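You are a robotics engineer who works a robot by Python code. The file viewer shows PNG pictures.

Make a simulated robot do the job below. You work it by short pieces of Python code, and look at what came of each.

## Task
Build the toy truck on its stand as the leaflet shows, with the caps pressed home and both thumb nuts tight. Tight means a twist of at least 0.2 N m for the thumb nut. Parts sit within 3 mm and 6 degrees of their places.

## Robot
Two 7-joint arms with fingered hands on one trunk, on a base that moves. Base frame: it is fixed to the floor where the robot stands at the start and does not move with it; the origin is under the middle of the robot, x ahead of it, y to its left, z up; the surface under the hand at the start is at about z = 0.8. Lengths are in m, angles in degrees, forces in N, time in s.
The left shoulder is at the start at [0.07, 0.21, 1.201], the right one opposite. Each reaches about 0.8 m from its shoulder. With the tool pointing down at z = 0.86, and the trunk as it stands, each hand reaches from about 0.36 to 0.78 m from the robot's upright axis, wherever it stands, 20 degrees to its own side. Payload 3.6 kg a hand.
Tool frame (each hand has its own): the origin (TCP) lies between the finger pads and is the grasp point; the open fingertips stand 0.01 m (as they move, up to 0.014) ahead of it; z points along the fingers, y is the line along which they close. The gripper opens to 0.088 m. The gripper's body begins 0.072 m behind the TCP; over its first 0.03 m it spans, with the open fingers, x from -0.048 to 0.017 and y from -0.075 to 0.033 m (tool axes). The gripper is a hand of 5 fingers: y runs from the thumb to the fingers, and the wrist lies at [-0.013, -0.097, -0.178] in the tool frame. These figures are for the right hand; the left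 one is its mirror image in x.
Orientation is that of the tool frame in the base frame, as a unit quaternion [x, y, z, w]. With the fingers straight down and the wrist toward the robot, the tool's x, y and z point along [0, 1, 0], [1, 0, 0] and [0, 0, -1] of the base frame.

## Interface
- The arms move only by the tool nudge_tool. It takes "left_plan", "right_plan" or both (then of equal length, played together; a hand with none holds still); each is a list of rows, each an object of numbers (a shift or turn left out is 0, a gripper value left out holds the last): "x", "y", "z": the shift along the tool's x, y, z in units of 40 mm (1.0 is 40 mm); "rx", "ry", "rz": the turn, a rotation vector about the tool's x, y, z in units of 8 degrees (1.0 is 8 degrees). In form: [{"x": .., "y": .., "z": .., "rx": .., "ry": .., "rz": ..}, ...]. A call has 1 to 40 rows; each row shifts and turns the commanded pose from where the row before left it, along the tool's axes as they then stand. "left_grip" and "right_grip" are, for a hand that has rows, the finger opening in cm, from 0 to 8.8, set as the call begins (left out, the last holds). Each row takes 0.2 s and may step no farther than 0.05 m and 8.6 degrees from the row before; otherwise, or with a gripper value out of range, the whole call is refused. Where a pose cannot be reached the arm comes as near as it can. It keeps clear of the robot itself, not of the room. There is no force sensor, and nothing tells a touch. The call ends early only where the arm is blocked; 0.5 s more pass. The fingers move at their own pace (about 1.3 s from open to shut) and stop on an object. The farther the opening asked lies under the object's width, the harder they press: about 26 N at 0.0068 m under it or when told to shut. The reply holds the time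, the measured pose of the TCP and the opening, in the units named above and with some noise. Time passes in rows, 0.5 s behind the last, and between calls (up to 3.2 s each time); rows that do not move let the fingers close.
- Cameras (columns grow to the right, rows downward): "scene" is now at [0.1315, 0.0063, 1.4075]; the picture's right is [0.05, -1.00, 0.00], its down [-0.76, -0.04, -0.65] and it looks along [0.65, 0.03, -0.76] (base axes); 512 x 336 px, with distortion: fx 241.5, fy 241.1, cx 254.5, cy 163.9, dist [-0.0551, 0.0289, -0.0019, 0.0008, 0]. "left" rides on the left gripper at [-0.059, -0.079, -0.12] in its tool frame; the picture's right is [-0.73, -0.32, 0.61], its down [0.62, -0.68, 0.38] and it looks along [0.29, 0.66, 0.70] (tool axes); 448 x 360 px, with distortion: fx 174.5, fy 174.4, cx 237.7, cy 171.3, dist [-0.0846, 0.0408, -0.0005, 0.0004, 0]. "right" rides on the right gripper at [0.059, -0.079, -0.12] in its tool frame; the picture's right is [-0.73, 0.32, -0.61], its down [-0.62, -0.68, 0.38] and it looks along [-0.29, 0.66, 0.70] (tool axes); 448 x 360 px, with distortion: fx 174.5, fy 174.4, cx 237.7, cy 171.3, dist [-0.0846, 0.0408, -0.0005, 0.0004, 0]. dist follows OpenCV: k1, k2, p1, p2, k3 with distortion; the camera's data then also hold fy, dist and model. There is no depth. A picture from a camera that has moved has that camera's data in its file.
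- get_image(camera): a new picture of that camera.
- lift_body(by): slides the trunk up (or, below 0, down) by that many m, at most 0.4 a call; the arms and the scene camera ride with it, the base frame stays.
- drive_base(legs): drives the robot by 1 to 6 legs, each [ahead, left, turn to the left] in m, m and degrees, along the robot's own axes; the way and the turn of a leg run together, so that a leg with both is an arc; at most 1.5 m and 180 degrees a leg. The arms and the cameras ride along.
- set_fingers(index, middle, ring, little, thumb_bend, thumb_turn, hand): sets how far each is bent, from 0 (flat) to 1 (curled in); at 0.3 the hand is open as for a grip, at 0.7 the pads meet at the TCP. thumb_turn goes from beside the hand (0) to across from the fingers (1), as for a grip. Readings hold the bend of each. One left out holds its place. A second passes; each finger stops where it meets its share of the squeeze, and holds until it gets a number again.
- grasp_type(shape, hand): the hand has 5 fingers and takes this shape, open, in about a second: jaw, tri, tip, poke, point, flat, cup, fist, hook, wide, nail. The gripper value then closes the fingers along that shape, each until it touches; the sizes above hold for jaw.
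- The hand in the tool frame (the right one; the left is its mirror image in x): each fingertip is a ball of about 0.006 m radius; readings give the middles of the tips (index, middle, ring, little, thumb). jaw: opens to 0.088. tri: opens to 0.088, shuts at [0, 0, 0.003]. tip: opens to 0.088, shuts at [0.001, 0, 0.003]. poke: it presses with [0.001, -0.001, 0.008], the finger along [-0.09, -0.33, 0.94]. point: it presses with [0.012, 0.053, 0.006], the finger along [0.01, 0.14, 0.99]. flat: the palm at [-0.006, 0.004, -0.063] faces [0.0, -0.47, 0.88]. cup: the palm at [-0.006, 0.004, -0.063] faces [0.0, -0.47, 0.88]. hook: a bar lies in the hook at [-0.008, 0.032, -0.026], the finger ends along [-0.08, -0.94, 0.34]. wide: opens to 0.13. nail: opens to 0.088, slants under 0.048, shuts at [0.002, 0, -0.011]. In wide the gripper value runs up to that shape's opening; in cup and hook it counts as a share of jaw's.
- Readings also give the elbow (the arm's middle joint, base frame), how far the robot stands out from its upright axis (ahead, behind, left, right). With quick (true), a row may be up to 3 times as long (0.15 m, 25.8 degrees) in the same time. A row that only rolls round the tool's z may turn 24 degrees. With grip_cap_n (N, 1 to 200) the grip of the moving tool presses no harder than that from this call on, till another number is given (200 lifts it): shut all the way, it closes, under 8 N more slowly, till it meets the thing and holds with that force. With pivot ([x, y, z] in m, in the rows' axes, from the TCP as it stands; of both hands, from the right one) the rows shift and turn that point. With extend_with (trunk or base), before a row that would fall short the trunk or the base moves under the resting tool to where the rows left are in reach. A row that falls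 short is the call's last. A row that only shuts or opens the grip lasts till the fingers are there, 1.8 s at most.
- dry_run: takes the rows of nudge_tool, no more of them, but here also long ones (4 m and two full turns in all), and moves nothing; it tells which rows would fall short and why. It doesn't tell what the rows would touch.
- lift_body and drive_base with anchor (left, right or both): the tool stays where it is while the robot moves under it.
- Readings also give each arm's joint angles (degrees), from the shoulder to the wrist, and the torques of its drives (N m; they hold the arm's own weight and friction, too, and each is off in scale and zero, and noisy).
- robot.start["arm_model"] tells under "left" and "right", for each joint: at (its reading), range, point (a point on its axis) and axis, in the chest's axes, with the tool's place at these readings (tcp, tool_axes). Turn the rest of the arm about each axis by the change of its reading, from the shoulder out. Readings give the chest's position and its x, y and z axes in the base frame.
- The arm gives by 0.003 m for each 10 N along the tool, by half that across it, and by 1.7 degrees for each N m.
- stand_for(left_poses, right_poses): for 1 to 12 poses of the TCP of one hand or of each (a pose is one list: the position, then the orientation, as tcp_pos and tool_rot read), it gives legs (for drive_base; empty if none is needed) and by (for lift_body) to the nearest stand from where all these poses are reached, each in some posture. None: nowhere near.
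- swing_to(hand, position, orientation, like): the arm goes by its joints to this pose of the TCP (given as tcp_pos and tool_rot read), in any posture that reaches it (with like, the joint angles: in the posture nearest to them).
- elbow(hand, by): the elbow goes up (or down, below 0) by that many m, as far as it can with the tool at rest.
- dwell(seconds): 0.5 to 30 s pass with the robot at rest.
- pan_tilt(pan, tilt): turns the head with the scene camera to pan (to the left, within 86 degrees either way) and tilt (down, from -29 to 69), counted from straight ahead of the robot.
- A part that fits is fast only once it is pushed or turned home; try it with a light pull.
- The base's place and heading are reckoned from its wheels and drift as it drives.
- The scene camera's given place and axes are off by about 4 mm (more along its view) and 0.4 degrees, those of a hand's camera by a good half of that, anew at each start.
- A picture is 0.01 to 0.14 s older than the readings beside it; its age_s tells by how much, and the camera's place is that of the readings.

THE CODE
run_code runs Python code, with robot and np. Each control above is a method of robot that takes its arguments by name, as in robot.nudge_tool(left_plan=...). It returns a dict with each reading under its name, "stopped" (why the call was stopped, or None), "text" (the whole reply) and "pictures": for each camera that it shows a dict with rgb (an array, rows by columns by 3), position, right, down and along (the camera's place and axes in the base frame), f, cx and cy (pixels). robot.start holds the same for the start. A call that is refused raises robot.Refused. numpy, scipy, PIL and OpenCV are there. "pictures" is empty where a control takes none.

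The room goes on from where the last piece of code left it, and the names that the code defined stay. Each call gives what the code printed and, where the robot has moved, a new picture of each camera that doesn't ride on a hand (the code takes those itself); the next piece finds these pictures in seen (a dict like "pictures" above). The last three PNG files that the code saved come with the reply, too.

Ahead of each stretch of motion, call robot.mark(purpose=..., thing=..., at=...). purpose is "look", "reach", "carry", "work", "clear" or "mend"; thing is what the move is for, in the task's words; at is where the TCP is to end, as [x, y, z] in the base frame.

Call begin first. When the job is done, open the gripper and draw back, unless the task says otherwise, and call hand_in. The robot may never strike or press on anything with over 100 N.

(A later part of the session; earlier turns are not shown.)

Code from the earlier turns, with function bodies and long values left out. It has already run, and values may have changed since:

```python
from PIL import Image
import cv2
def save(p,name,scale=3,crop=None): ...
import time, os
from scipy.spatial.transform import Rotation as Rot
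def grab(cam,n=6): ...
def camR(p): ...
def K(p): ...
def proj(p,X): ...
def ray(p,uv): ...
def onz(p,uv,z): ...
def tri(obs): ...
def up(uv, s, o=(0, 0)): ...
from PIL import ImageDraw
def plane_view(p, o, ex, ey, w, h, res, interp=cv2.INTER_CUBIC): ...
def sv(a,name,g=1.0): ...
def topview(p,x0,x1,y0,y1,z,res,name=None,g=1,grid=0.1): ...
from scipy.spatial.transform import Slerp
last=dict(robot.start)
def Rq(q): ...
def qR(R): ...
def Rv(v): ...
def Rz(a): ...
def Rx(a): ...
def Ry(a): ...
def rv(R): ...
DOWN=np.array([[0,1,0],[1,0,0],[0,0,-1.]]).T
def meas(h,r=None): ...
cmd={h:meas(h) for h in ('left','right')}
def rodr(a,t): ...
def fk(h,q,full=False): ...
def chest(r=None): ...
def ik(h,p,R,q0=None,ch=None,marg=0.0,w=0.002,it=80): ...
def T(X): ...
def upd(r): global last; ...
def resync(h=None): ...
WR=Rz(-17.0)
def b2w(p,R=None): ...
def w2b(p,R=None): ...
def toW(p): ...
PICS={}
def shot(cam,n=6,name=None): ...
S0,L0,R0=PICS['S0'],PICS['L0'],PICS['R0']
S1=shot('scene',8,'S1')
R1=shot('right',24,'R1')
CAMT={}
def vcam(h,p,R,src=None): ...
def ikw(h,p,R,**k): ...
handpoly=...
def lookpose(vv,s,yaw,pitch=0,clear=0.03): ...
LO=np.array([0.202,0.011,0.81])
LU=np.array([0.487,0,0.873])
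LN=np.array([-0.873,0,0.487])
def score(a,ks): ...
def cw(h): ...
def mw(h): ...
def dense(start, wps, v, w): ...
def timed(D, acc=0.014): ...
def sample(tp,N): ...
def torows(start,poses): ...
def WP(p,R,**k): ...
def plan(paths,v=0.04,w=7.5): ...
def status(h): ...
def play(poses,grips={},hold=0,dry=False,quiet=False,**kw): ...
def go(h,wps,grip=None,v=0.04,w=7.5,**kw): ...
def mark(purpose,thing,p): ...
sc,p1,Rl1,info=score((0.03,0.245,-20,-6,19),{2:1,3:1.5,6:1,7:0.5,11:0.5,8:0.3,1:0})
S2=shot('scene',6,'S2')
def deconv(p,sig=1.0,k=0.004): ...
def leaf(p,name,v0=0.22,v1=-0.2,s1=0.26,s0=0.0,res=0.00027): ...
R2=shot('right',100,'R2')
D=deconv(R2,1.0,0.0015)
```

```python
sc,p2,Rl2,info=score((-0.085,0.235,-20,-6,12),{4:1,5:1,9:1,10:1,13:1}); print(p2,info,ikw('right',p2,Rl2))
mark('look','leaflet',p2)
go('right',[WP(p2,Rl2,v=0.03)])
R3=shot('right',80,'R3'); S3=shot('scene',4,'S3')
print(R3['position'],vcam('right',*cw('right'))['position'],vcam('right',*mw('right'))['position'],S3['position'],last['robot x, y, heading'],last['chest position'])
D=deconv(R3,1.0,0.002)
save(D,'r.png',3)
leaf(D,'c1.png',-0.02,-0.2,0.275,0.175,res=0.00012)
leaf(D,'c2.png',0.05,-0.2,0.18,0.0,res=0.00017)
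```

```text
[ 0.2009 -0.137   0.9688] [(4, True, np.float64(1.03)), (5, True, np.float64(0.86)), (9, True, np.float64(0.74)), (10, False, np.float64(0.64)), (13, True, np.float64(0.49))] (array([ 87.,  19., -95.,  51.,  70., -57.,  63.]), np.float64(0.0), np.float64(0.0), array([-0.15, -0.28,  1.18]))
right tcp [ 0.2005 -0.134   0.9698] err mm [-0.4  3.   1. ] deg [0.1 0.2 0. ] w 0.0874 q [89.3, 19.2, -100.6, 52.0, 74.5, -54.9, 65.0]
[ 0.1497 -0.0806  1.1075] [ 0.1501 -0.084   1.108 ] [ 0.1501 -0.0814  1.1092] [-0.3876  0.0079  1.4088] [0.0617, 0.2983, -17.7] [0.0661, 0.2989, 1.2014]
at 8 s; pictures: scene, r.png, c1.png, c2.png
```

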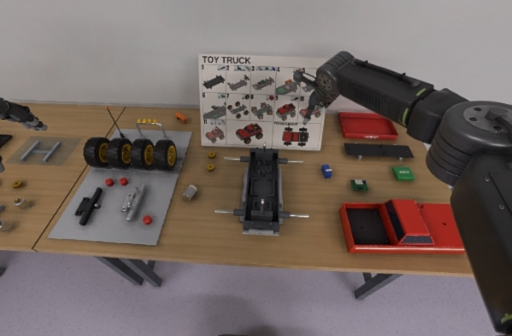

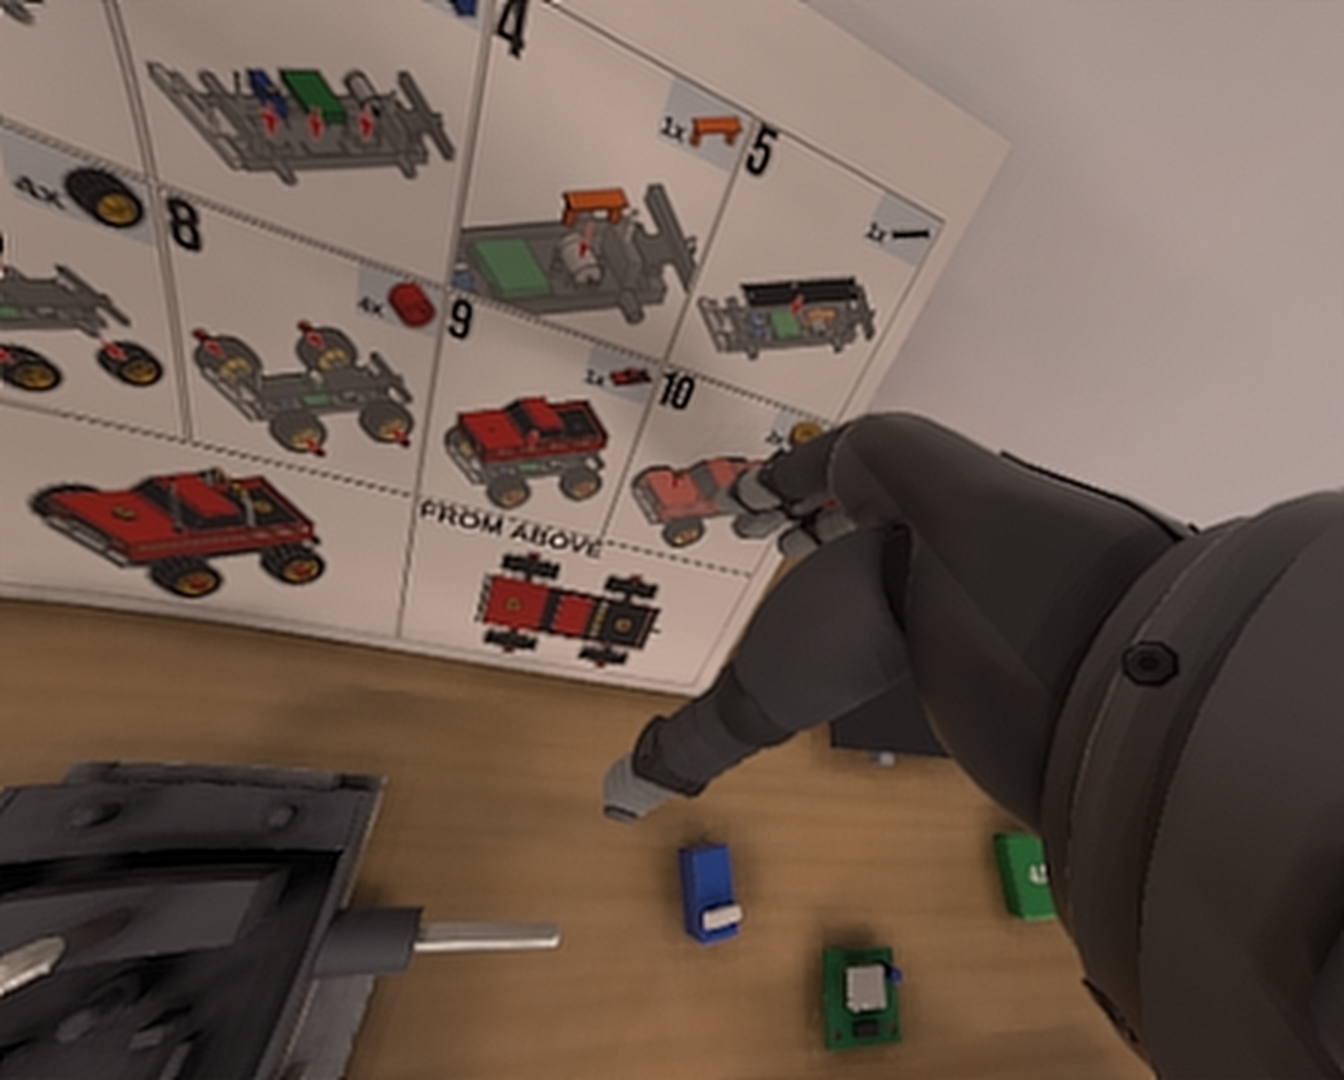

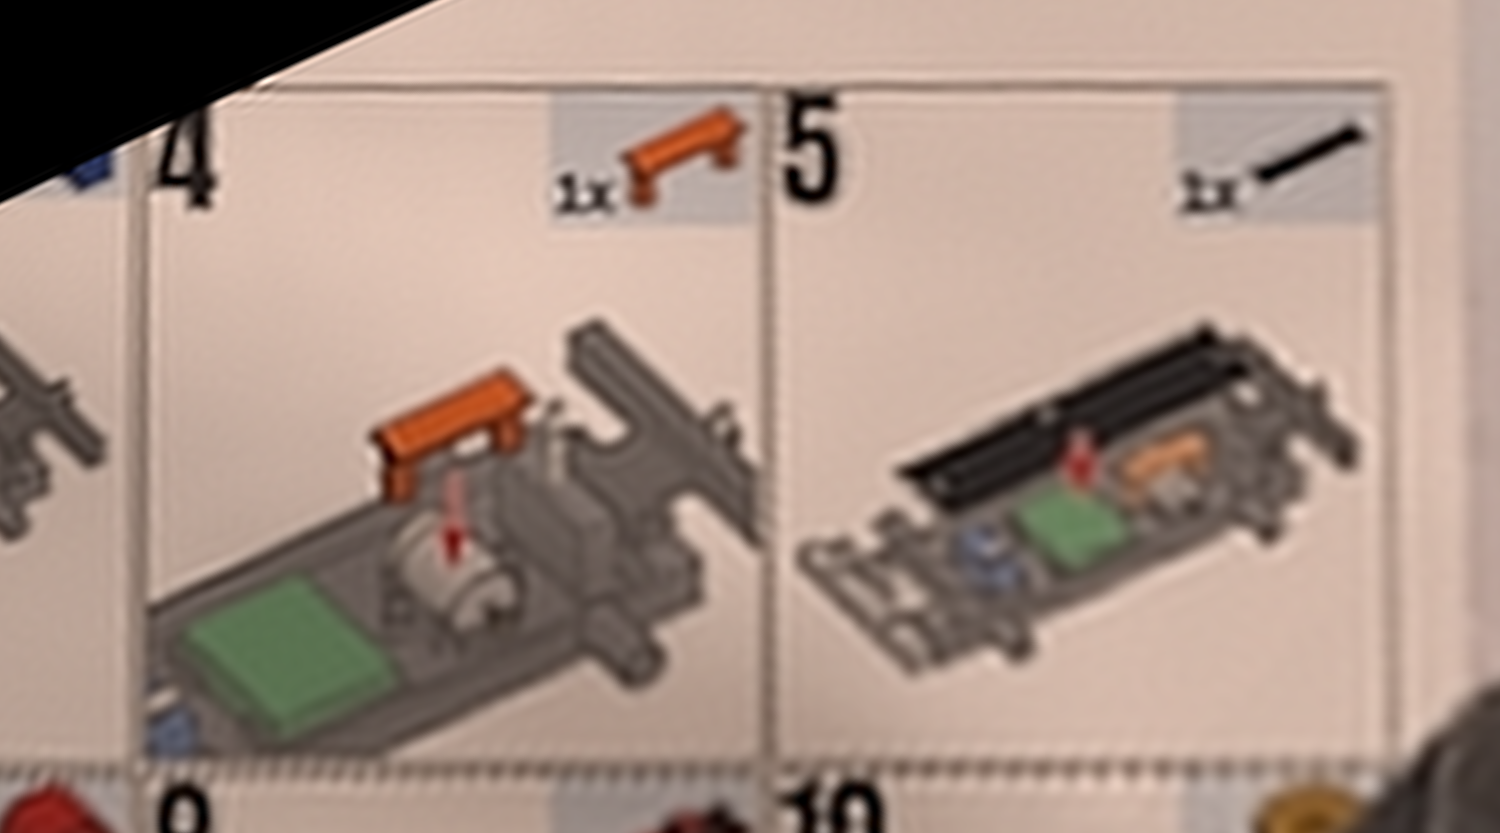

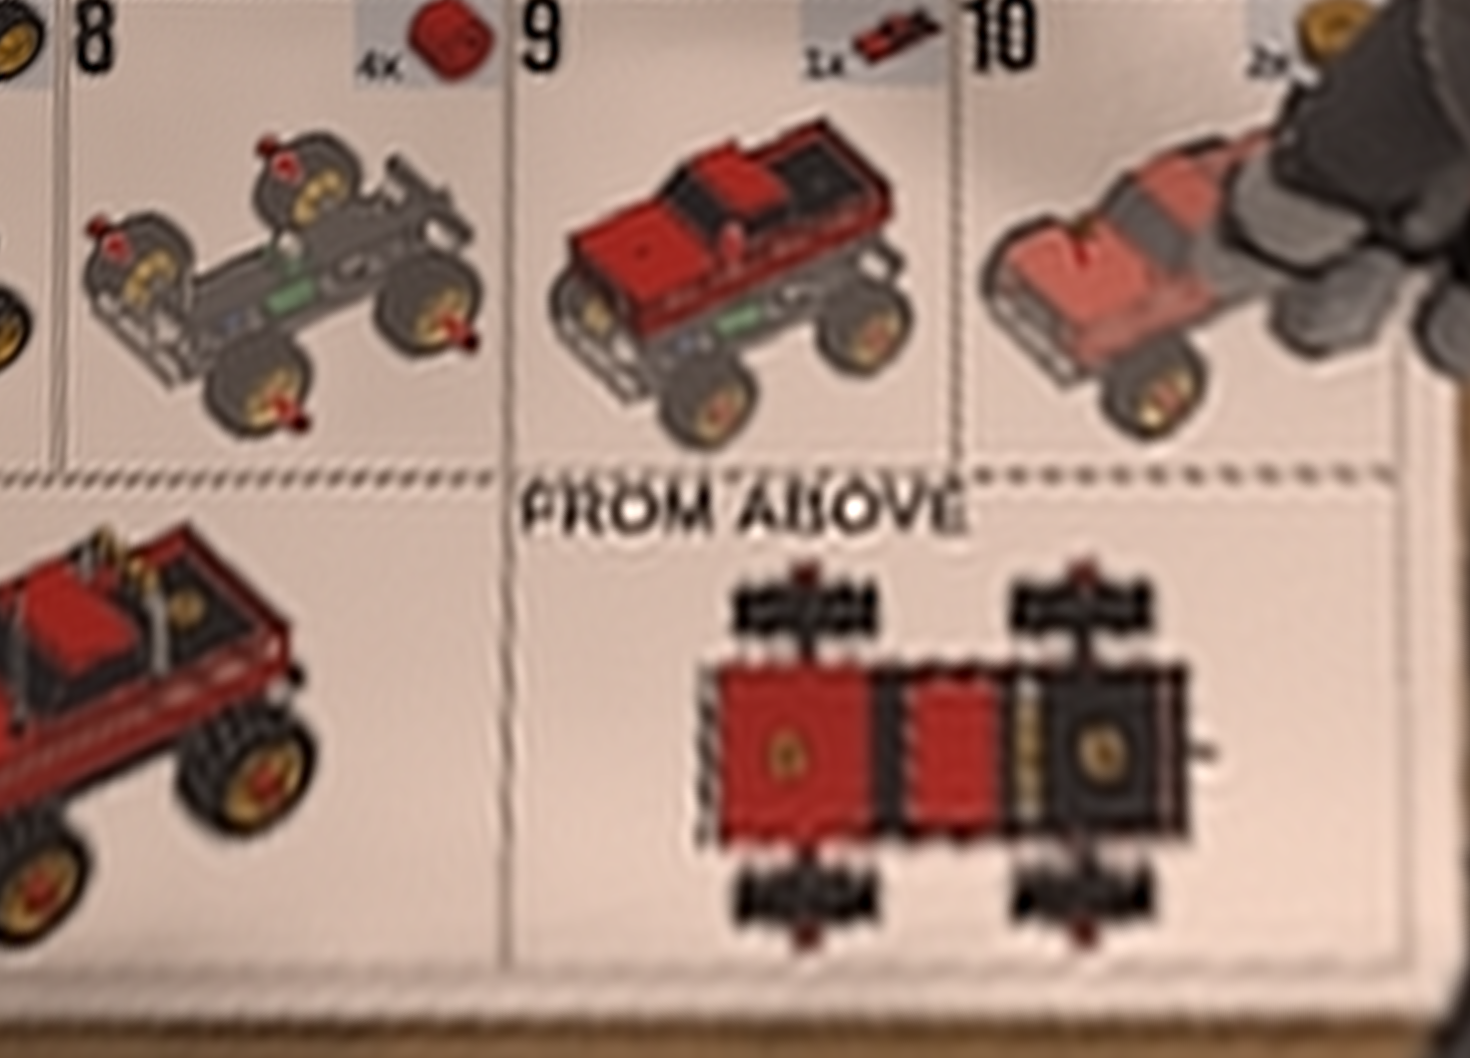

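```python
def view(p,name,box=None,s=6,g=1.0,gain=1.0,dec=True,pts=None,lines=None,ticks=10,k=None):
    if dec:
        if 'dec' not in p or k:
            sg={'right':1.0,'left':1.15,'scene':0.5}[p['cam']]
            p['dec']=deconv(p,sg,k or {'right':0.004,'left':0.004,'scene':0.02}[p['cam']])['rgb']
        a=p['dec']
    else: a=p['rgb']
    x0,y0,x1,y1=[int(round(t)) for t in (box if box is not None else (0,0,a.shape[1],a.shape[0]))]
    M=np.array([[1/s,0,x0],[0,1/s,y0]])
    b=cv2.warpAffine(a.astype(np.float32),M,(int((x1-x0)*s),int((y1-y0)*s)),flags=cv2.INTER_LANCZOS4|cv2.WARP_INVERSE_MAP)
    b=255*(np.clip(b*gain,0,255)/255)**g
    im=Image.fromarray(b.astype(np.uint8)); d=ImageDraw.Draw(im)
    f=lambda uv:((uv[0]-x0)*s,(uv[1]-y0)*s)
    if ticks:
        for x in range(-(-x0//ticks)*ticks,x1,ticks): d.line([f((x,y0)),((x-x0)*s,6)],fill=(0,255,255)); d.text(((x-x0)*s+2,6),str(x),fill=(0,255,255))
        for y in range(-(-y0//ticks)*ticks,y1,ticks): d.line([f((x0,y)),(6,(y-y0)*s)],fill=(0,255,255)); d.text((8,(y-y0)*s-5),str(y),fill=(0,255,255))
    cols=[(0,255,0),(255,0,255),(0,200,255),(255,255,0)]
    for L in (lines or []):
        c=cols[0]
        if isinstance(L,tuple): L,c=L[0],cols[L[1]]
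        L=np.asarray(L,float); LL=np.concatenate([np.linspace(L[i],L[i+1],2 if len(L)>12 else 6) for i in range(len(L)-1)])
        d.line([f(q) for q in proj(p,LL)],fill=c,width=1)
    if pts is not None:
        for nm,X in (pts.items() if isinstance(pts,dict) else enumerate(pts)):
            u_,v_=f(proj(p,X) if len(X)==3 else X); d.line([(u_-4,v_),(u_+4,v_)],fill=(255,0,255)); d.line([(u_,v_-4),(u_,v_+4)],fill=(255,0,255)); d.text((u_+5,v_+2),str(nm),fill=(255,255,0))
    if name: im.save(name)
    return im
def mosaic(ims,name,cols=None):
    cols=cols or len(ims); rows=[ims[i:i+cols] for i in range(0,len(ims),cols)]
    W=max(sum(i.width for i in r) for r in rows); H=sum(max(i.height for i in r) for r in rows)
    o=Image.new('RGB',(W,H)); y=0
    for r in rows:
        x=0
        for i in r: o.paste(i,(x,y)); x+=i.width
        y+=max(i.height for i in r)
    o.save(name)
D=deconv(R3,1.0,0.001)
leaf(D,'c1.png',0.045,-0.035,0.265,0.185,res=0.00009)
view(R2,'a.png',(130,260,300,360),8,g=0.6)
view(R3,'b.png',(0,240,200,360),7,g=0.6)
```

```text
at 8 s; pictures: c1.png, a.png, b.png
```

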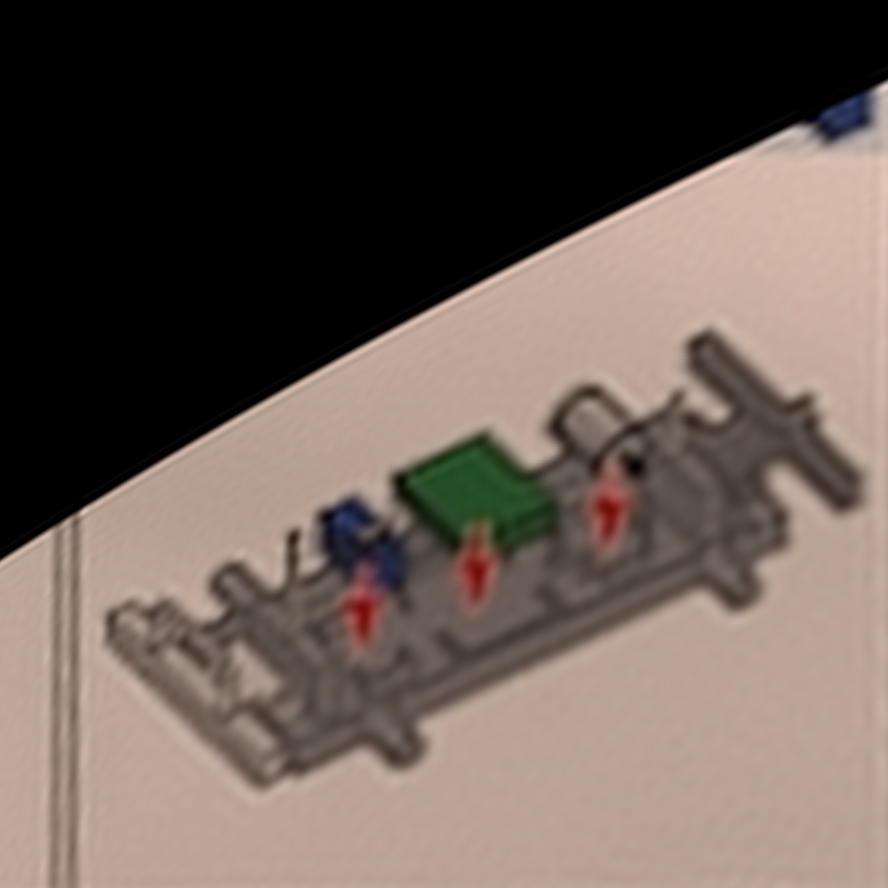

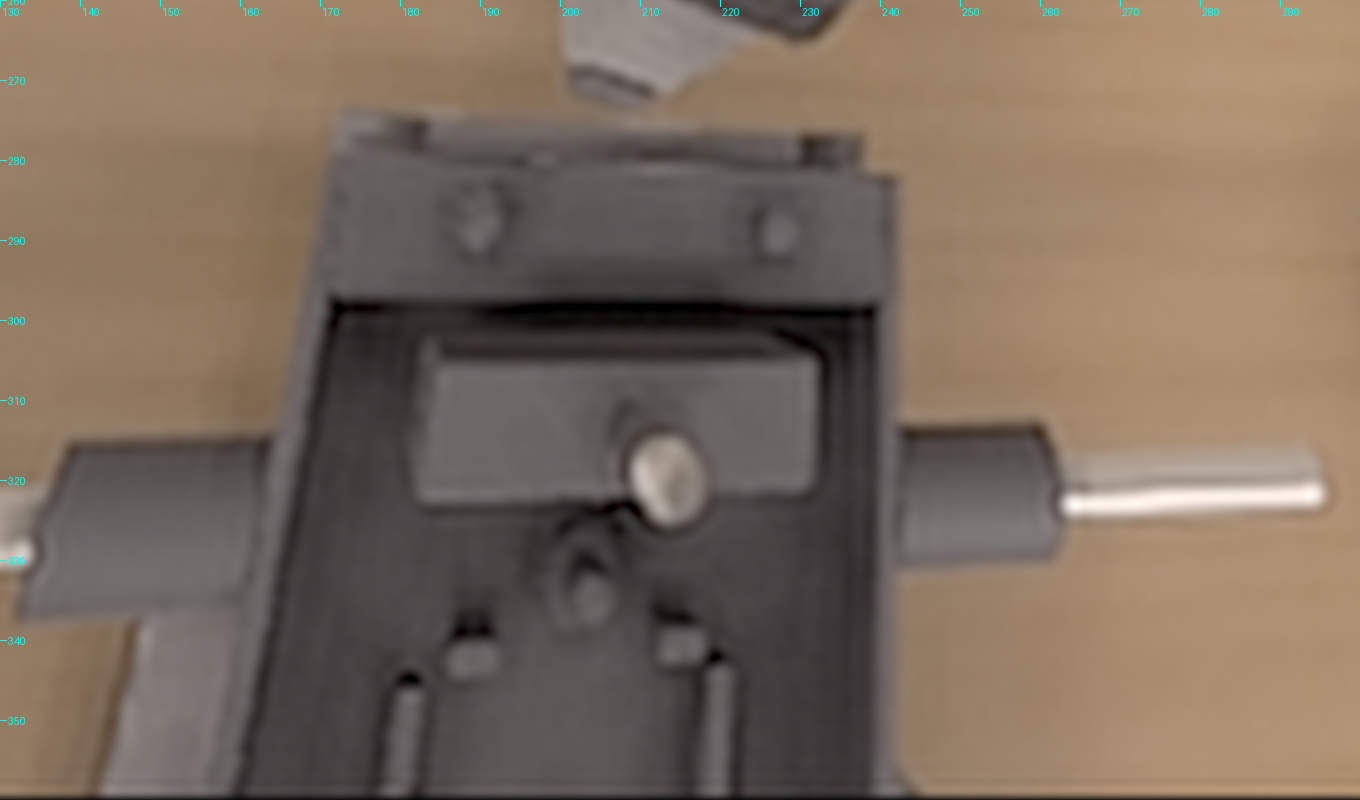

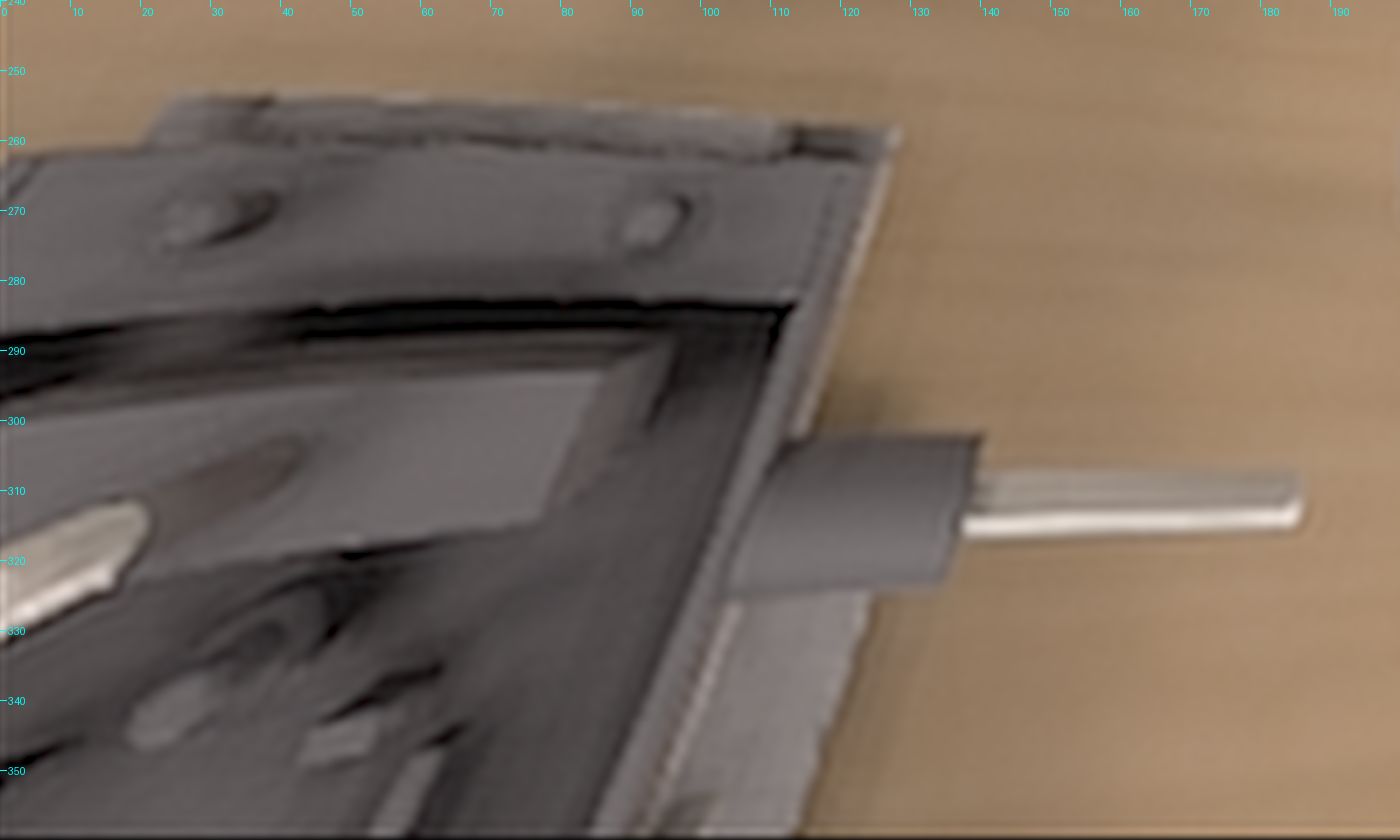

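```python
def TR(yaw=0,pitch=0,roll=0): return Rz(yaw)@Ry(-pitch)@Rx(roll)@DOWN
SEEDS={'right':[[88,20,-100,70,70,-60,65],[30,30,-40,100,0,-30,0],[40,60,-60,100,60,-60,60],[20,20,0,90,-60,-30,-60]],'left':[[-57,79,83,125,84,-80,25],[-57,126,22,115,35,-33,94],[30,30,-40,100,0,-30,0],[40,60,-60,100,60,-60,60],[20,20,0,90,-60,-30,-60]]}
def reach(h,p,R,dz=0,du=0,dv=0,marg=2):
    c,Rc=chest(); ch=(c+[0,0,dz]+WR@np.array([du,dv,0]),Rc)
    for s in SEEDS[h]:
        k=ikw(h,p,R,q0=s,ch=ch,marg=marg,it=50)
        if k[1]<1 and k[2]<1: return k
    return None
def yawmap(h,p,**k):
    return ' '.join(('%4d'%y if reach(h,p,TR(y),**k) else '   .') for y in range(-180,180,20))
t0=time.time()
for h,nm,p in [('left','rearb',(-0.07,0.49,0.82)),('left','frontb',(-0.05,0.37,0.82)),('left','rear',(0.135,0,0.88)),('left','front',(-0.135,0,0.88)),('left','motor',(0,0.21,0.82)),('left','clamp',(0.33,0.32,0.83)),('left','rollbar',(0.23,0.41,0.88)),('left','ant',(0.22,0.52,0.85)),('right','mid',(0,0,0.87)),('right','bat',(0.1,-0.45,0.82)),('right','servo',(0.1,-0.2,0.82)),('right','deck',(0.2,-0.39,0.82)),('right','body',(-0.1,-0.36,0.88))]:
    for dz in (0,-0.1):
        print('%5s %8s %5.2f'%(h,nm,dz),yawmap(h,np.array(p),dz=dz))
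print(time.time()-t0)
```

```text
left    rearb  0.00    .    .    .    .    .  -80  -60  -40  -20    0   20   40   60   80  100  120  140    .
 left    rearb -0.10    .    .    .    .    .  -80  -60  -40  -20    0   20   40   60   80  100  120  140    .
 left   frontb  0.00    .    .    . -120 -100  -80  -60  -40  -20    0   20   40   60   80  100  120  140    .
 left   frontb -0.10    .    .    . -120 -100  -80  -60  -40  -20    0   20   40   60   80  100  120    .    .
 left     rear  0.00    .    .    .    .    .    .  -60  -40  -20    0   20   40    .    .    .    .    .    .
 left     rear -0.10    .    .    .    .    .  -80  -60  -40  -20    0   20   40    .    .    .    .    .    .
 left    front  0.00 -180 -160 -140 -120 -100  -80  -60  -40  -20    0   20   40   60    .    .    .  140  160
 left    front -0.10 -180 -160 -140 -120 -100  -80  -60  -40  -20    0   20   40   60   80    .    .  140  160
 left    motor  0.00    .    . -140 -120 -100  -80  -60  -40  -20    0   20   40   60   80  100  120    .    .
 left    motor -0.10    .    . -140 -120 -100  -80  -60  -40  -20    0   20   40   60   80  100    .    .    .
 left    clamp  0.00    .    .    .    .    .    .    .    .    .    .    .    .    .    .    .    .    .    .
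 left    clamp -0.10    .    .    .    .    .    .    .    .    .    .    .    .    .    .    .    .    .    .
 left  rollbar  0.00    .    .    .    .    .    .    .    .    .    .    .    .    .    .    .    .    .    .
 left  rollbar -0.10    .    .    .    .    .    .    .    .    .    .    .    .    .    .    .    .    .    .
 left      ant  0.00    .    .    .    .    .    .    .    .    .    .    .    .    .    .    .    .    .    .
 left      ant -0.10    .    .    .    .    .    .    .    .    .    .    .    .    .    .    .    .    .    .
right      mid  0.00    .    .    .    .    .  -80  -60  -40  -20    0   20   40   60   80  100  120  140    .
right      mid -0.10    .    .    .    .    .  -80  -60  -40  -20    0   20   40   60   80  100  120  140    .
right      bat  0.00    .    .    .    .    .  -80  -60  -40  -20    0   20    .    .    .    .    .    .    .
right      bat -0.10    .    .    .    . -100  -80  -60  -40  -20    0   20   40    .    .    .    .    .    .
right    servo  0.00    .    .    .    . -100  -80  -60  -40  -20    0   20   40   60   80    .    .    .    .
right    servo -0.10    .    .    .    .    .  -80  -60  -40  -20    0   20   40   60   80  100    .    .    .
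right     deck  0.00    .    .    .    .    .    .    .    .    .    .    .    .    .    .    .    .    .    .
right     deck -0.10    .    .    .    .    .    .    .  -40  -20    0    .    .    .    .    .    .    .    .
right     body  0.00    .    .    .    .    .    .  -60  -40  -20    0   20   40   60   80  100  120  140    .
right     body -0.10    .    .    .    .    .    .    .  -40  -20    0   20   40   60   80  100    .    .    .
44.236188650131226
at 8 s; pictures: none, as the robot has not moved
```

```python
L1b=shot('left',60,'L1b'); S3=shot('scene',10,'S3')
a=view(L1b,None,(255,165,375,265),8,g=0.7)
b=view(S3,None,(65,170,165,235),10,g=0.7)
a.save('a.png'); b.save('b.png')
view(S3,'c.png',(205,135,315,245),10,g=0.6)
```

```text
at 8 s; pictures: a.png, b.png, c.png
```

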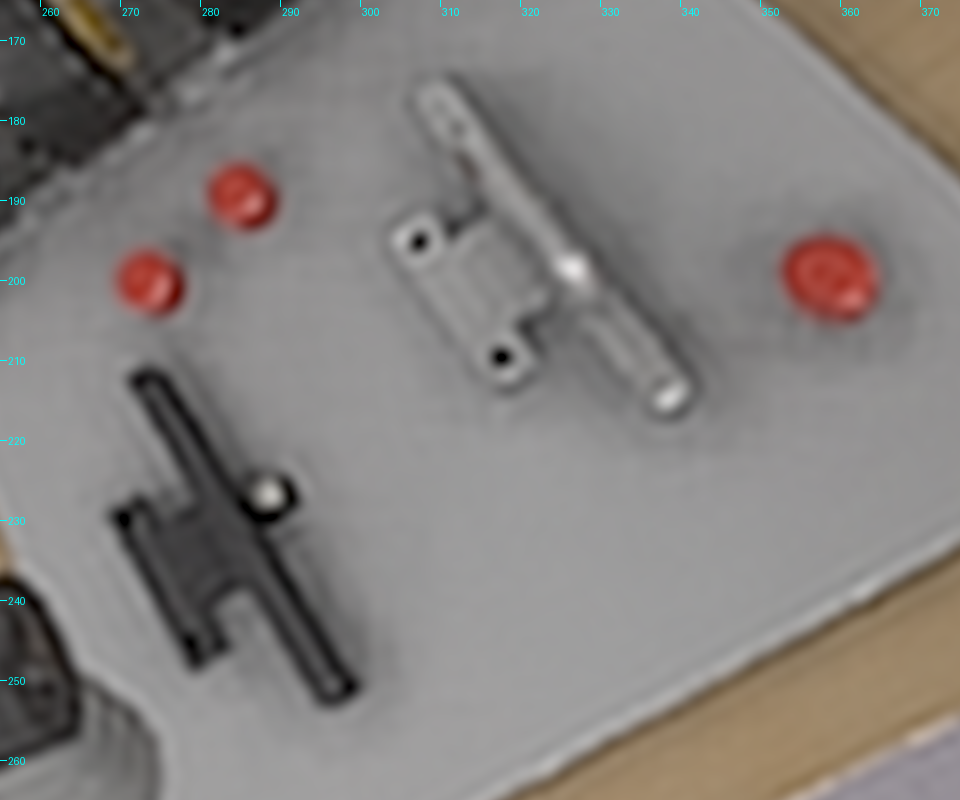

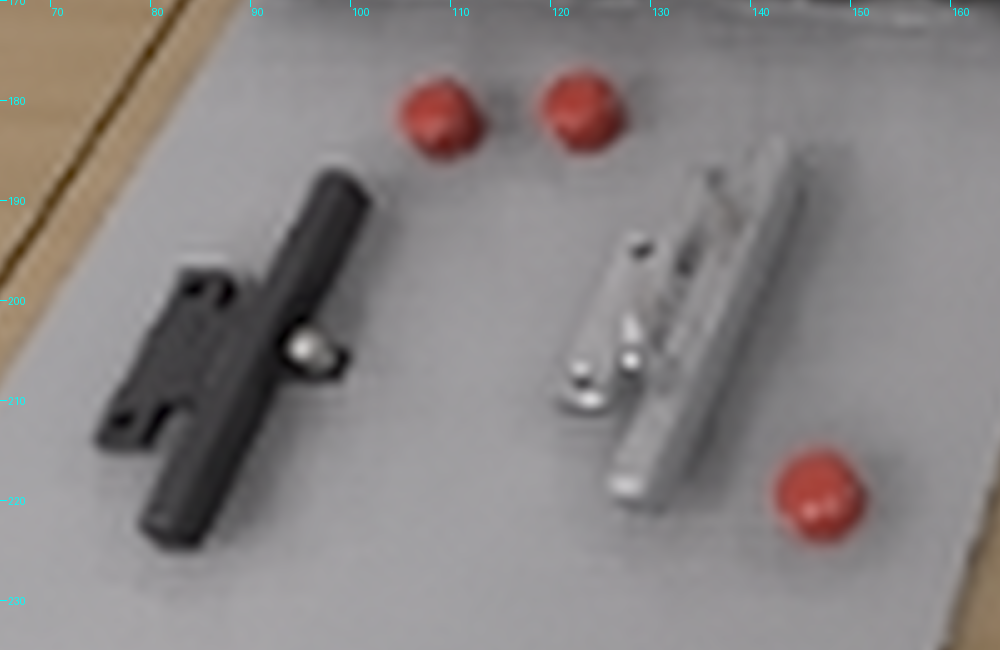

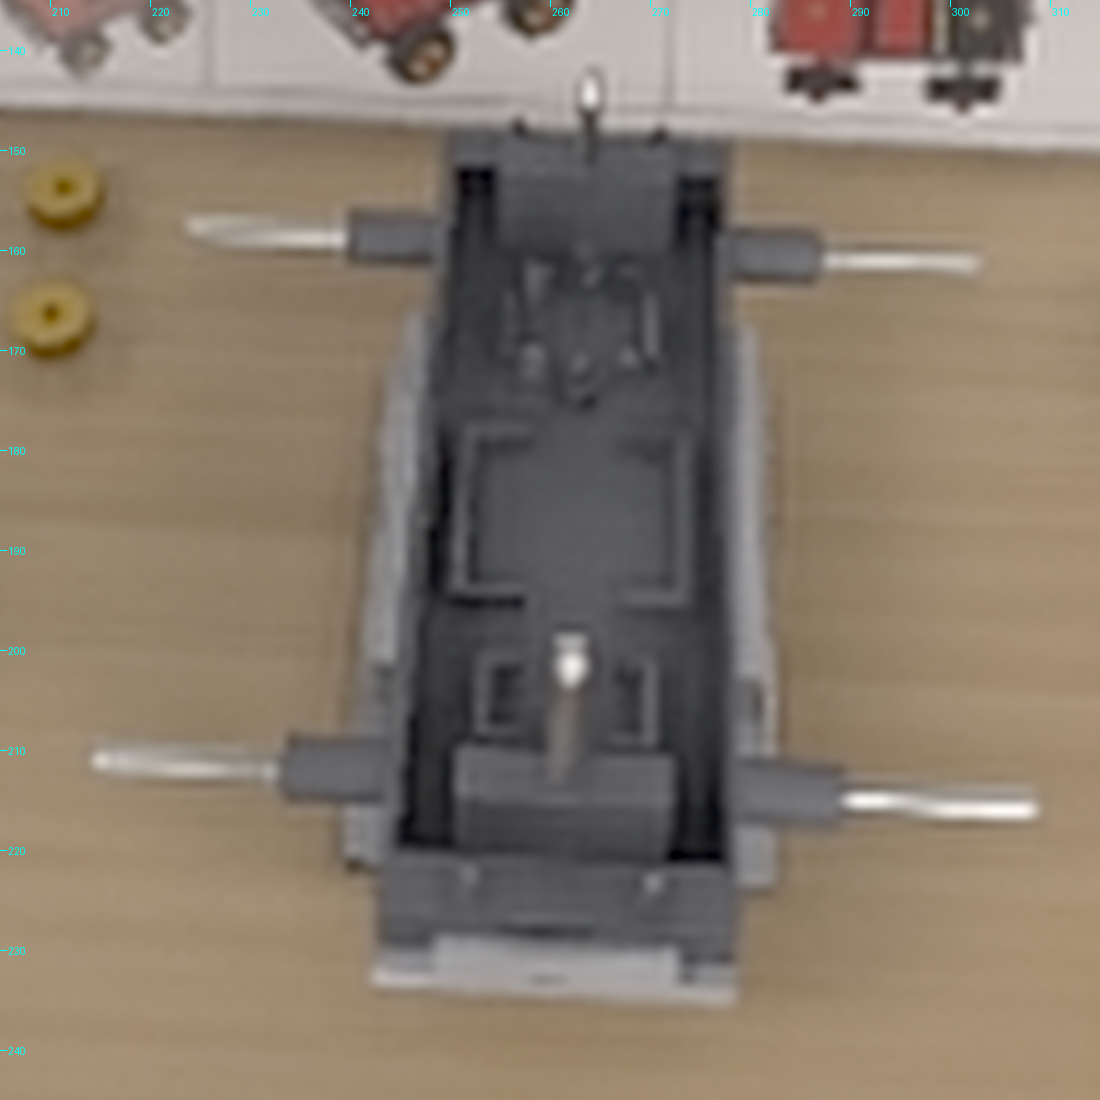

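```python
from scipy.sparse import lil_matrix
for n in ('S0','L0','R0'): PICS[n]['stand']=0; PICS[n]['read']={k:v for k,v in robot.start.items() if k not in('pictures','arm_model')}
for n,p in PICS.items(): p.setdefault('stand',1)
def gray(a): return (a@np.array([0.3,0.5,0.2])).astype(np.float32)
g1,g2,g3=[gray(PICS[n]['rgb'])[165:300,0:330] for n in('S1','S2','S3')]
for g in (g2,g3):
    M=np.eye(2,3,dtype=np.float32); print(cv2.findTransformECC(g1,g,M,cv2.MOTION_TRANSLATION,(3,100,1e-6),None,1))
for h in ('left','right'):
    for n,p in PICS.items():
        if p['cam']==h:
            t,R=b2w(*meas(h,p['read'])); c,Rc=chest(p['read']); f,Rf=fk(h,p['read'][h+'_joint angles']); f,Rf=b2w(Rc@f+c,Rc@Rf)
            print(n,R.T@(p['raw'][0]-t)*1000,rv(CAMT[h][1].T@R.T@p['raw'][1]),' fk-tcp',np.round((f-t)*1000,1),np.round(rv(Rf@R.T),2))
for n in ('S1','S2','S3'): print(PICS[n]['raw'][0],rv(PICS[n]['raw'][1]@S1['raw'][1].T))
```

```text
(0.9944281258628227, array([[ 1.    ,  0.    ,  0.2627],
       [ 0.    ,  1.    , -0.0276]], dtype=float32))
(0.9876803103141943, array([[1.    , 0.    , 0.3273],
       [0.    , 1.    , 0.2482]], dtype=float32))
L0 [ -60.      -78.9372 -119.0772] [0.3514 0.0444 0.1419]  fk-tcp [-1.7 -2.2  1.7] [ 0.16 -0.24 -0.06]
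L1 [ -59.7788  -80.2915 -120.1412] [-0. -0.  0.]  fk-tcp [-3.5 -0.8  1.8] [ 0.13 -0.12  0.17]
L1b [ -59.8323  -79.6976 -121.2   ] [0.1643 0.189  0.1343]  fk-tcp [-3.4 -2.8  0.9] [-0.04  0.01  0.  ]
R0 [  60.5243  -79.3691 -120.0757] [-0.0259  0.2353  0.2063]  fk-tcp [-1.5 -3.2  2.2] [ 0.11 -0.23 -0.2 ]
R1 [  59.0495  -80.0511 -121.9009] [-0.  0. -0.]  fk-tcp [-2.2 -0.   1.7] [ 0.16 -0.05  0.15]
R2 [  58.8985  -79.9443 -119.3084] [-0.1646  0.072   0.0987]  fk-tcp [-1.6 -2.7  0.7] [ 0.11 -0.07  0.01]
R3 [  59.213   -80.494  -120.0318] [0.032  0.1096 0.0259]  fk-tcp [-3.3 -3.  -0.1] [ 0.03 -0.11 -0.03]
[-0.3879  0.0064  1.4075] [0. 0. 0.]
[-0.3876  0.0084  1.4075] [-0.0925  0.0129  0.0118]
[-0.3876  0.0079  1.4088] [-0.07    0.0126  0.0129]
at 8 s; pictures: none, as the robot has not moved
```

```python
CAMT={'right':(np.array([0.0594,-0.0798,-0.1202]),CAMT['right'][1]@Rv([-0.04,0.1,0.08])),'left':(np.array([-0.0594,-0.0798,-0.1202]),CAMT['left'][1]@Rv([0.17,0.08,0.1]))}
MOUNT={c:np.zeros(6) for c in ('scene','left','right')}
STAND={0:np.zeros(3),1:np.zeros(3)}; CUR=1
OBS={}; PT={}; PRI={}
def rawpose(p):
    c,R=p['raw']
    if p['cam']!='scene' and not p.get('single'):
        t,Rt=b2w(*meas(p['cam'],p['read'])); c2=t+Rt@CAMT[p['cam']][0]; R2_=Rt@CAMT[p['cam']][1]
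        return (c+c2)/2,R@Rv(0.3*rv(R.T@R2_))
    return c,R
def setpose(p,m=None,d=None,st=None):
    if 'rp' not in p: p['rp']=rawpose(p)
    c,R=p['rp']; m=MOUNT[p['cam']] if m is None else m; d=p.get('d',np.zeros(6)) if d is None else d; st=STAND[p['stand']] if st is None else st
    c=c+R@m[:3]/1000+d[:3]/1000; R=Rv(d[3:])@R@Rv(m[3:]); Z=Rz(st[2]); c=Z@c+[st[0]/1000,st[1]/1000,0]; R=Z@R
    p['position']=c; p['right'],p['down'],p['along']=R[:,0],R[:,1],R[:,2]; return p
def ob(pic,s=1,o=(0,0),sig=0.35,**pts):
    for k,q in pts.items():
        OBS.setdefault(k,{})[pic]=(np.array(up(q,3)) if s=='L3' else np.array(q,float)/s+np.array(o),sig)
def triN(k): return tri([(PICS[n],uv) for n,(uv,s) in OBS[k].items()])
def bundle(verbose=True,free=None):
    keys=[k for k in OBS if len(OBS[k])>=2 or k in PRI]; pics=sorted({n for k in keys for n in OBS[k]})
    for n in pics: setpose(PICS[n])
    for k in keys:
        if k not in PT: PT[k]=triN(k)[0] if len(OBS[k])>1 else PRI[k][0].copy()
    cams=['scene','left','right']; sts=[s for s in STAND if s!=1]
    iP=18+3*len(sts); iX=iP+6*len(pics); N=iX+3*len(keys)
    x=np.concatenate([MOUNT[c] for c in cams]+[STAND[s] for s in sts]+[PICS[n].get('d',np.zeros(6)) for n in pics]+[PT[k]*1000 for k in keys])
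    by={n:[(i,)+OBS[k][n] for i,k in enumerate(keys) if n in OBS[k]] for n in pics}
    sg=np.r_[[3,3,5,.4,.4,.4],[2,2,3,.25,.25,.25],[2,2,3,.25,.25,.25],[15,15,1.5]*len(sts),np.concatenate([PICS[n].get('sg',[.7,.7,.7,.04,.04,.04] if PICS[n]['cam']=='scene' else [.55,.55,.55,.08,.08,.08]) for n in pics])]
    for it in range(6):
        H=np.zeros((N,N)); g=np.zeros(N); H[np.arange(iX),np.arange(iX)]+=1/sg**2; g[:iX]+=x[:iX]/sg**2; res={}
        for i,k in enumerate(keys):
            if k in PRI:
                w=1/np.array(PRI[k][1],float)**2; j=iX+3*i+np.arange(3); H[j,j]+=w; g[j]+=w*(x[j]-PRI[k][0]*1000)
        for j,n in enumerate(pics):
            p=PICS[n]; ci=cams.index(p['cam']); idx=list(range(6*ci,6*ci+6))+list(range(iP+6*j,iP+6*j+6))
            if p['stand']!=1: si=18+3*sts.index(p['stand']); idx+=list(range(si,si+3))
            I=np.array([b[0] for b in by[n]]); uv=np.array([b[1] for b in by[n]]); s=np.array([b[2] for b in by[n]]); X=x[iX:].reshape(-1,3)[I]/1000
            f=lambda y,X:proj(setpose(p,y[:6],y[6:12],y[12:] if len(y)>12 else np.zeros(3)),X)
            y=x[idx]; u0=f(y,X); e=u0-uv; res[n]=(I,e)
            Jc=np.stack([(f(y+1e-3*np.eye(len(y))[a],X)-u0)/1e-3 for a in range(len(y))],-1)
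            Jx=np.stack([(f(y,X+1e-6*np.eye(3)[a])-u0)/1e-3 for a in range(3)],-1)
            w=1/s**2/(1+(np.linalg.norm(e,axis=1)/s/(2.5 if it>1 else 10))**2)
            for a in range(len(I)):
                J=np.hstack([Jc[a],Jx[a]]); ii=np.r_[idx,iX+3*I[a]+np.arange(3)]
                H[np.ix_(ii,ii)]+=w[a]*J.T@J; g[ii]+=w[a]*J.T@e[a]
        H[np.arange(N),np.arange(N)]+=1e-5
        x=x-np.linalg.solve(H,g)
    for i,c in enumerate(cams): MOUNT[c]=x[6*i:6*i+6]
    for i,s in enumerate(sts): STAND[s]=x[18+3*i:21+3*i]
    for j,n in enumerate(pics): PICS[n]['d']=x[iP+6*j:iP+6*j+6]
    for i,k in enumerate(keys): PT[k]=x[iX+3*i:iX+3*i+3]/1000
    for p in PICS.values(): setpose(p)
    Cv=np.sqrt(np.diag(np.linalg.inv(H))); global PSD; PSD={k:Cv[iX+3*i:iX+3*i+3] for i,k in enumerate(keys)}
    if verbose:
        for i,c in enumerate(cams): print(c,np.round(MOUNT[c],2),'+-',np.round(Cv[6*i:6*i+6],2))
        print({s:np.round(STAND[s],2) for s in sts})
        for n in (pics if verbose is True else verbose):
            I,e=res[n]; m=np.linalg.norm(e,axis=1); print(n,len(I),'med %.2f'%np.median(m),np.round(PICS[n]['d'],2),[(keys[i],np.round(q,1).tolist()) for i,q,mm in zip(I,e,m) if mm>1.0 and not keys[i].startswith('_')])
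def show(*ks):
    for k in ks: print(k,np.round(PT[k]*1000,1),'+-',np.round(PSD[k],1),len(OBS[k]))
SIG={'right':1.05,'left':1.2,'scene':0.62}
def masked(p,uv,m=8):
    H,W=p['rgb'].shape[:2]
    if not(m<uv[0]<W-m and m<uv[1]<H-m): return True
    if p['cam']=='scene': return False
    q=uv if p['cam']=='right' else uv
    return cv2.pointPolygonTest(handpoly,(float(q[0]),float(q[1])),True)>-m
def rays(p,UV):
    n=cv2.undistortPointsIter(UV.reshape(-1,1,2).astype(float),K(p),np.array(p['dist'],float),None,None,(3,30,1e-8))[:,0]
    return (np.c_[n,np.ones(len(n))]@camR(p).T).reshape(UV.shape[:-1]+(3,))
def sharp(p):
    if 'sh' not in p: p['sh']=gray(deconv(p,SIG[p['cam']]*0.9,0.01)['rgb'])
    return p['sh']
def match(ref,p,X,nrm,hw=6,sr=4):
    u0=proj(p,X); c=np.round(u0); ss=3; n=(hw+4)*ss
    gx,gy=np.meshgrid(np.arange(-n,n+1)/ss+c[0],np.arange(-n,n+1)/ss+c[1])
    d=rays(p,np.stack([gx,gy],-1)); P=p['position']+d*(((X-p['position'])@nrm)/(d@nrm))[...,None]
    uv=proj(ref,P).astype(np.float32)
    if any(masked(ref,uv[a,b],1) for a in (4*ss,-4*ss) for b in (4*ss,-4*ss)): return None
    t=cv2.remap(sharp(ref),uv[...,0],uv[...,1],cv2.INTER_CUBIC,borderMode=cv2.BORDER_REPLICATE)
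    t=cv2.GaussianBlur(t,(0,0),SIG[p['cam']]*ss*0.9)[4*ss:-4*ss,4*ss:-4*ss]
    gx_,gy_=np.gradient(t); ev=np.linalg.eigvalsh(np.cov(np.stack([gx_.ravel(),gy_.ravel()]))*ss*ss)
    if ev[0]<2.0: return None
    if 'g' not in p: p['g']=gray(p['rgb'])
    n2=(hw+sr)*ss; gx,gy=np.meshgrid(np.arange(-n2,n2+1)/ss+c[0],np.arange(-n2,n2+1)/ss+c[1])
    im=cv2.remap(p['g'],gx.astype(np.float32),gy.astype(np.float32),cv2.INTER_LANCZOS4,borderMode=cv2.BORDER_REPLICATE)
    r=cv2.matchTemplate(im,t,cv2.TM_CCOEFF_NORMED); j,i=np.unravel_index(r.argmax(),r.shape)
    if r.max()<0.93 or min(i,j)==0 or max(i,j)==r.shape[0]-1: return None
    A=np.array([[a*a,b*b,a*b,a,b,1] for b in(-1,0,1) for a in (-1,0,1)]); k=np.linalg.lstsq(A,r[j-1:j+2,i-1:i+2].ravel(),rcond=None)[0]
    dd=np.linalg.solve([[2*k[0],k[2]],[k[2],2*k[1]]],-k[3:5])
    if np.abs(dd).max()>1.5: return None
    return u0+(np.array([i,j])+dd)/ss-sr
def reso(p,X,e1,e2):
    if (X-p['position'])@p['along']<0.3*np.linalg.norm(X-p['position']): return 0
    u=proj(p,X)
    if masked(p,u): return 0
    return np.linalg.svd(np.stack([proj(p,X+0.001*e1)-u,proj(p,X+0.001*e2)-u]))[1][1]
LF={}
for i,s in enumerate(np.arange(0.025,0.29,0.04)):
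    for j,vv in enumerate(np.arange(-0.165,0.19,0.04)):
        X=LO+LU*s+[0,vv,0]; rs={n:reso(PICS[n],X,LU,np.array([0,1.,0])) for n in ('R2','R3')}; n=max(rs,key=rs.get)
        if rs[n]>0.3: LF['_L%d_%d'%(i,j)]=(n,proj(PICS[n],X),X)
def automatch(names):
    for k,(n,uv,X0) in LF.items():
        ref=PICS[n]; d=ray(ref,uv); X=ref['position']+d*((LO-ref['position'])@LN)/(d@LN)
        for m in names:
            if m==n or reso(PICS[m],X,LU,np.array([0,1.,0]))<0.12: continue
            u=match(ref,PICS[m],X,LN)
            if u is not None: OBS.setdefault(k,{n:(uv,0.15)})[m]=(u,0.2)
            elif k in OBS: OBS[k].pop(m,None)
def fitleaf():
    global LO,LN,LU
    P=np.array([PT[k] for k in LF if k in PT and len(OBS[k])>=4]); c=P.mean(0); n=np.linalg.svd(P-c)[2][2]; n*=np.sign(n[2])
    LO=LO-n*((LO-c)@n); LN=n; LU=LU-n*(LU@n); LU/=np.linalg.norm(LU); print('leaf',LO,LN,len(P),np.std((P-c)@n))
for p in PICS.values(): setpose(p)
ob('S3',10,(205,135),nut1=(63,187),nut2=(51,314),aRL=(186,229),aRR=(981,264),aFL=(93,761),aFR=(1040,808))
ob('L1b',8,(255,165),fbh1=(419,241),fbh2=(502,357))
ob('S3',10,(65,170),fbh1=(642,249),fbh2=(583,381))
ob('R2','L3',nut1=(214,780),nut2=(132,960),aRL=(231,997),aRR=(886,962))
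ob('R3','L3',aRR=(558,936))
ob('R1','L3',nut1=(330,502),nut2=(279,556),aRL=(343,581),aRR=(610,747),aFR=(480,1035),matFR=(337,363))
ob('L1','L3',nut1=(997,313),nut2=(1045,333),aRL=(1097,249),matFR=(862,330),matNR=(1217,650),matNL=(839,856))
ob('S1','L3',matFR=(577,395),matNR=(468,735),matNL=(143,711))
ob('S0','L3',nut1=(574,408),nut2=(554,441),aRL=(583,422),aRR=(791,480),aFL=(487,550),aFR=(722,629),matFR=(556,343),matNR=(332,597),matNL=(118,515))
ob('L0','L3',nut1=(879,335),nut2=(898,367),aRL=(933,310),aRR=(1268,113),aFL=(1012,465),matFR=(793,322),matNR=(880,642))
ob('R0','L3',nut1=(314,378),nut2=(246,403),aRL=(282,425),aRR=(486,673),aFR=(195,921),matFR=(374,278))
t0=time.time()
for it in range(2):
    automatch(list(PICS)); bundle(it==1); fitleaf()
print(time.time()-t0)
show(*[k for k in PT if k[0]!='_'])
```

```text
leaf [0.2087 0.011  0.8061] [-0.8663  0.0004  0.4995] 48 0.0007402456063922044
scene [ 4.89 -1.52 -3.87  0.12  0.14 -0.29] +- [1.65 1.84 2.   0.13 0.12 0.14]
left [ 0.63  1.33  3.18 -0.14 -0.02 -0.16] +- [1.4  1.42 1.94 0.14 0.13 0.13]
right [-0.58 -0.73 -2.73  0.05  0.14  0.46] +- [1.27 1.22 1.9  0.11 0.11 0.13]
{0: array([ 0.21, -2.2 , -0.34])}
L0 40 med 0.17 [-0.19  0.45  0.12  0.07  0.01  0.05] []
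L1 34 med 0.08 [-0.01 -0.23 -0.08 -0.05  0.   -0.06] []
L1b 30 med 0.08 [ 0.04 -0.19 -0.18 -0.03  0.01  0.03] []
R0 54 med 0.13 [ 0.21 -0.42  0.28 -0.02 -0.02 -0.09] []
R1 52 med 0.08 [-0.05  0.41 -0.04  0.06 -0.    0.01] []
R2 42 med 0.07 [ 0.27 -0.38  0.31  0.   -0.05  0.04] [('aRL', [0.8, 0.7])]
R3 36 med 0.04 [-0.3   0.54 -0.47 -0.02  0.04 -0.  ] []
S0 57 med 0.07 [-0.04 -0.04  0.11 -0.   -0.    0.01] [('matFR', [0.9, -0.5])]
S1 50 med 0.06 [-0.01  0.08  0.07 -0.01  0.   -0.  ] []
S2 34 med 0.06 [ 0.14 -0.08 -0.1   0.   -0.   -0.01] []
S3 54 med 0.06 [-0.05 -0.24  0.04  0.    0.   -0.  ] []
leaf [0.2092 0.011  0.8058] [-0.8665  0.0002  0.4991] 52 0.0006018000818787653
7.75939416885376
nut1 [162.  172.6 813.5] +- [1.8 1.4 2.1] 7
nut2 [105.9 166.9 814. ] +- [1.7 1.3 2. ] 7
aRL [101.3 115.5 864.1] +- [1.7 1.3 2. ] 7
aRR [ 100.5 -125.1  862.8] +- [1.7 1.4 2. ] 7
aFL [-81.8 116.9 861.3] +- [1.9 1.5 2.7] 3
aFR [ -83.2 -125.1  862.2] +- [1.5 1.5 2.3] 4
fbh1 [-18.2 388.6 815.7] +- [2.3 1.8 3.4] 2
fbh2 [-61.7 389.8 813.7] +- [2.1 1.8 3.3] 2
matFR [278.4 264.1 805.1] +- [2.3 1.6 2.5] 6
matNR [-158.1  267.8  804. ] +- [1.7 1.5 2.4] 4
matNL [-155.5  564.6  805. ] +- [2.  2.5 3.3] 3
at 8 s; pictures: none, as the robot has not moved
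```

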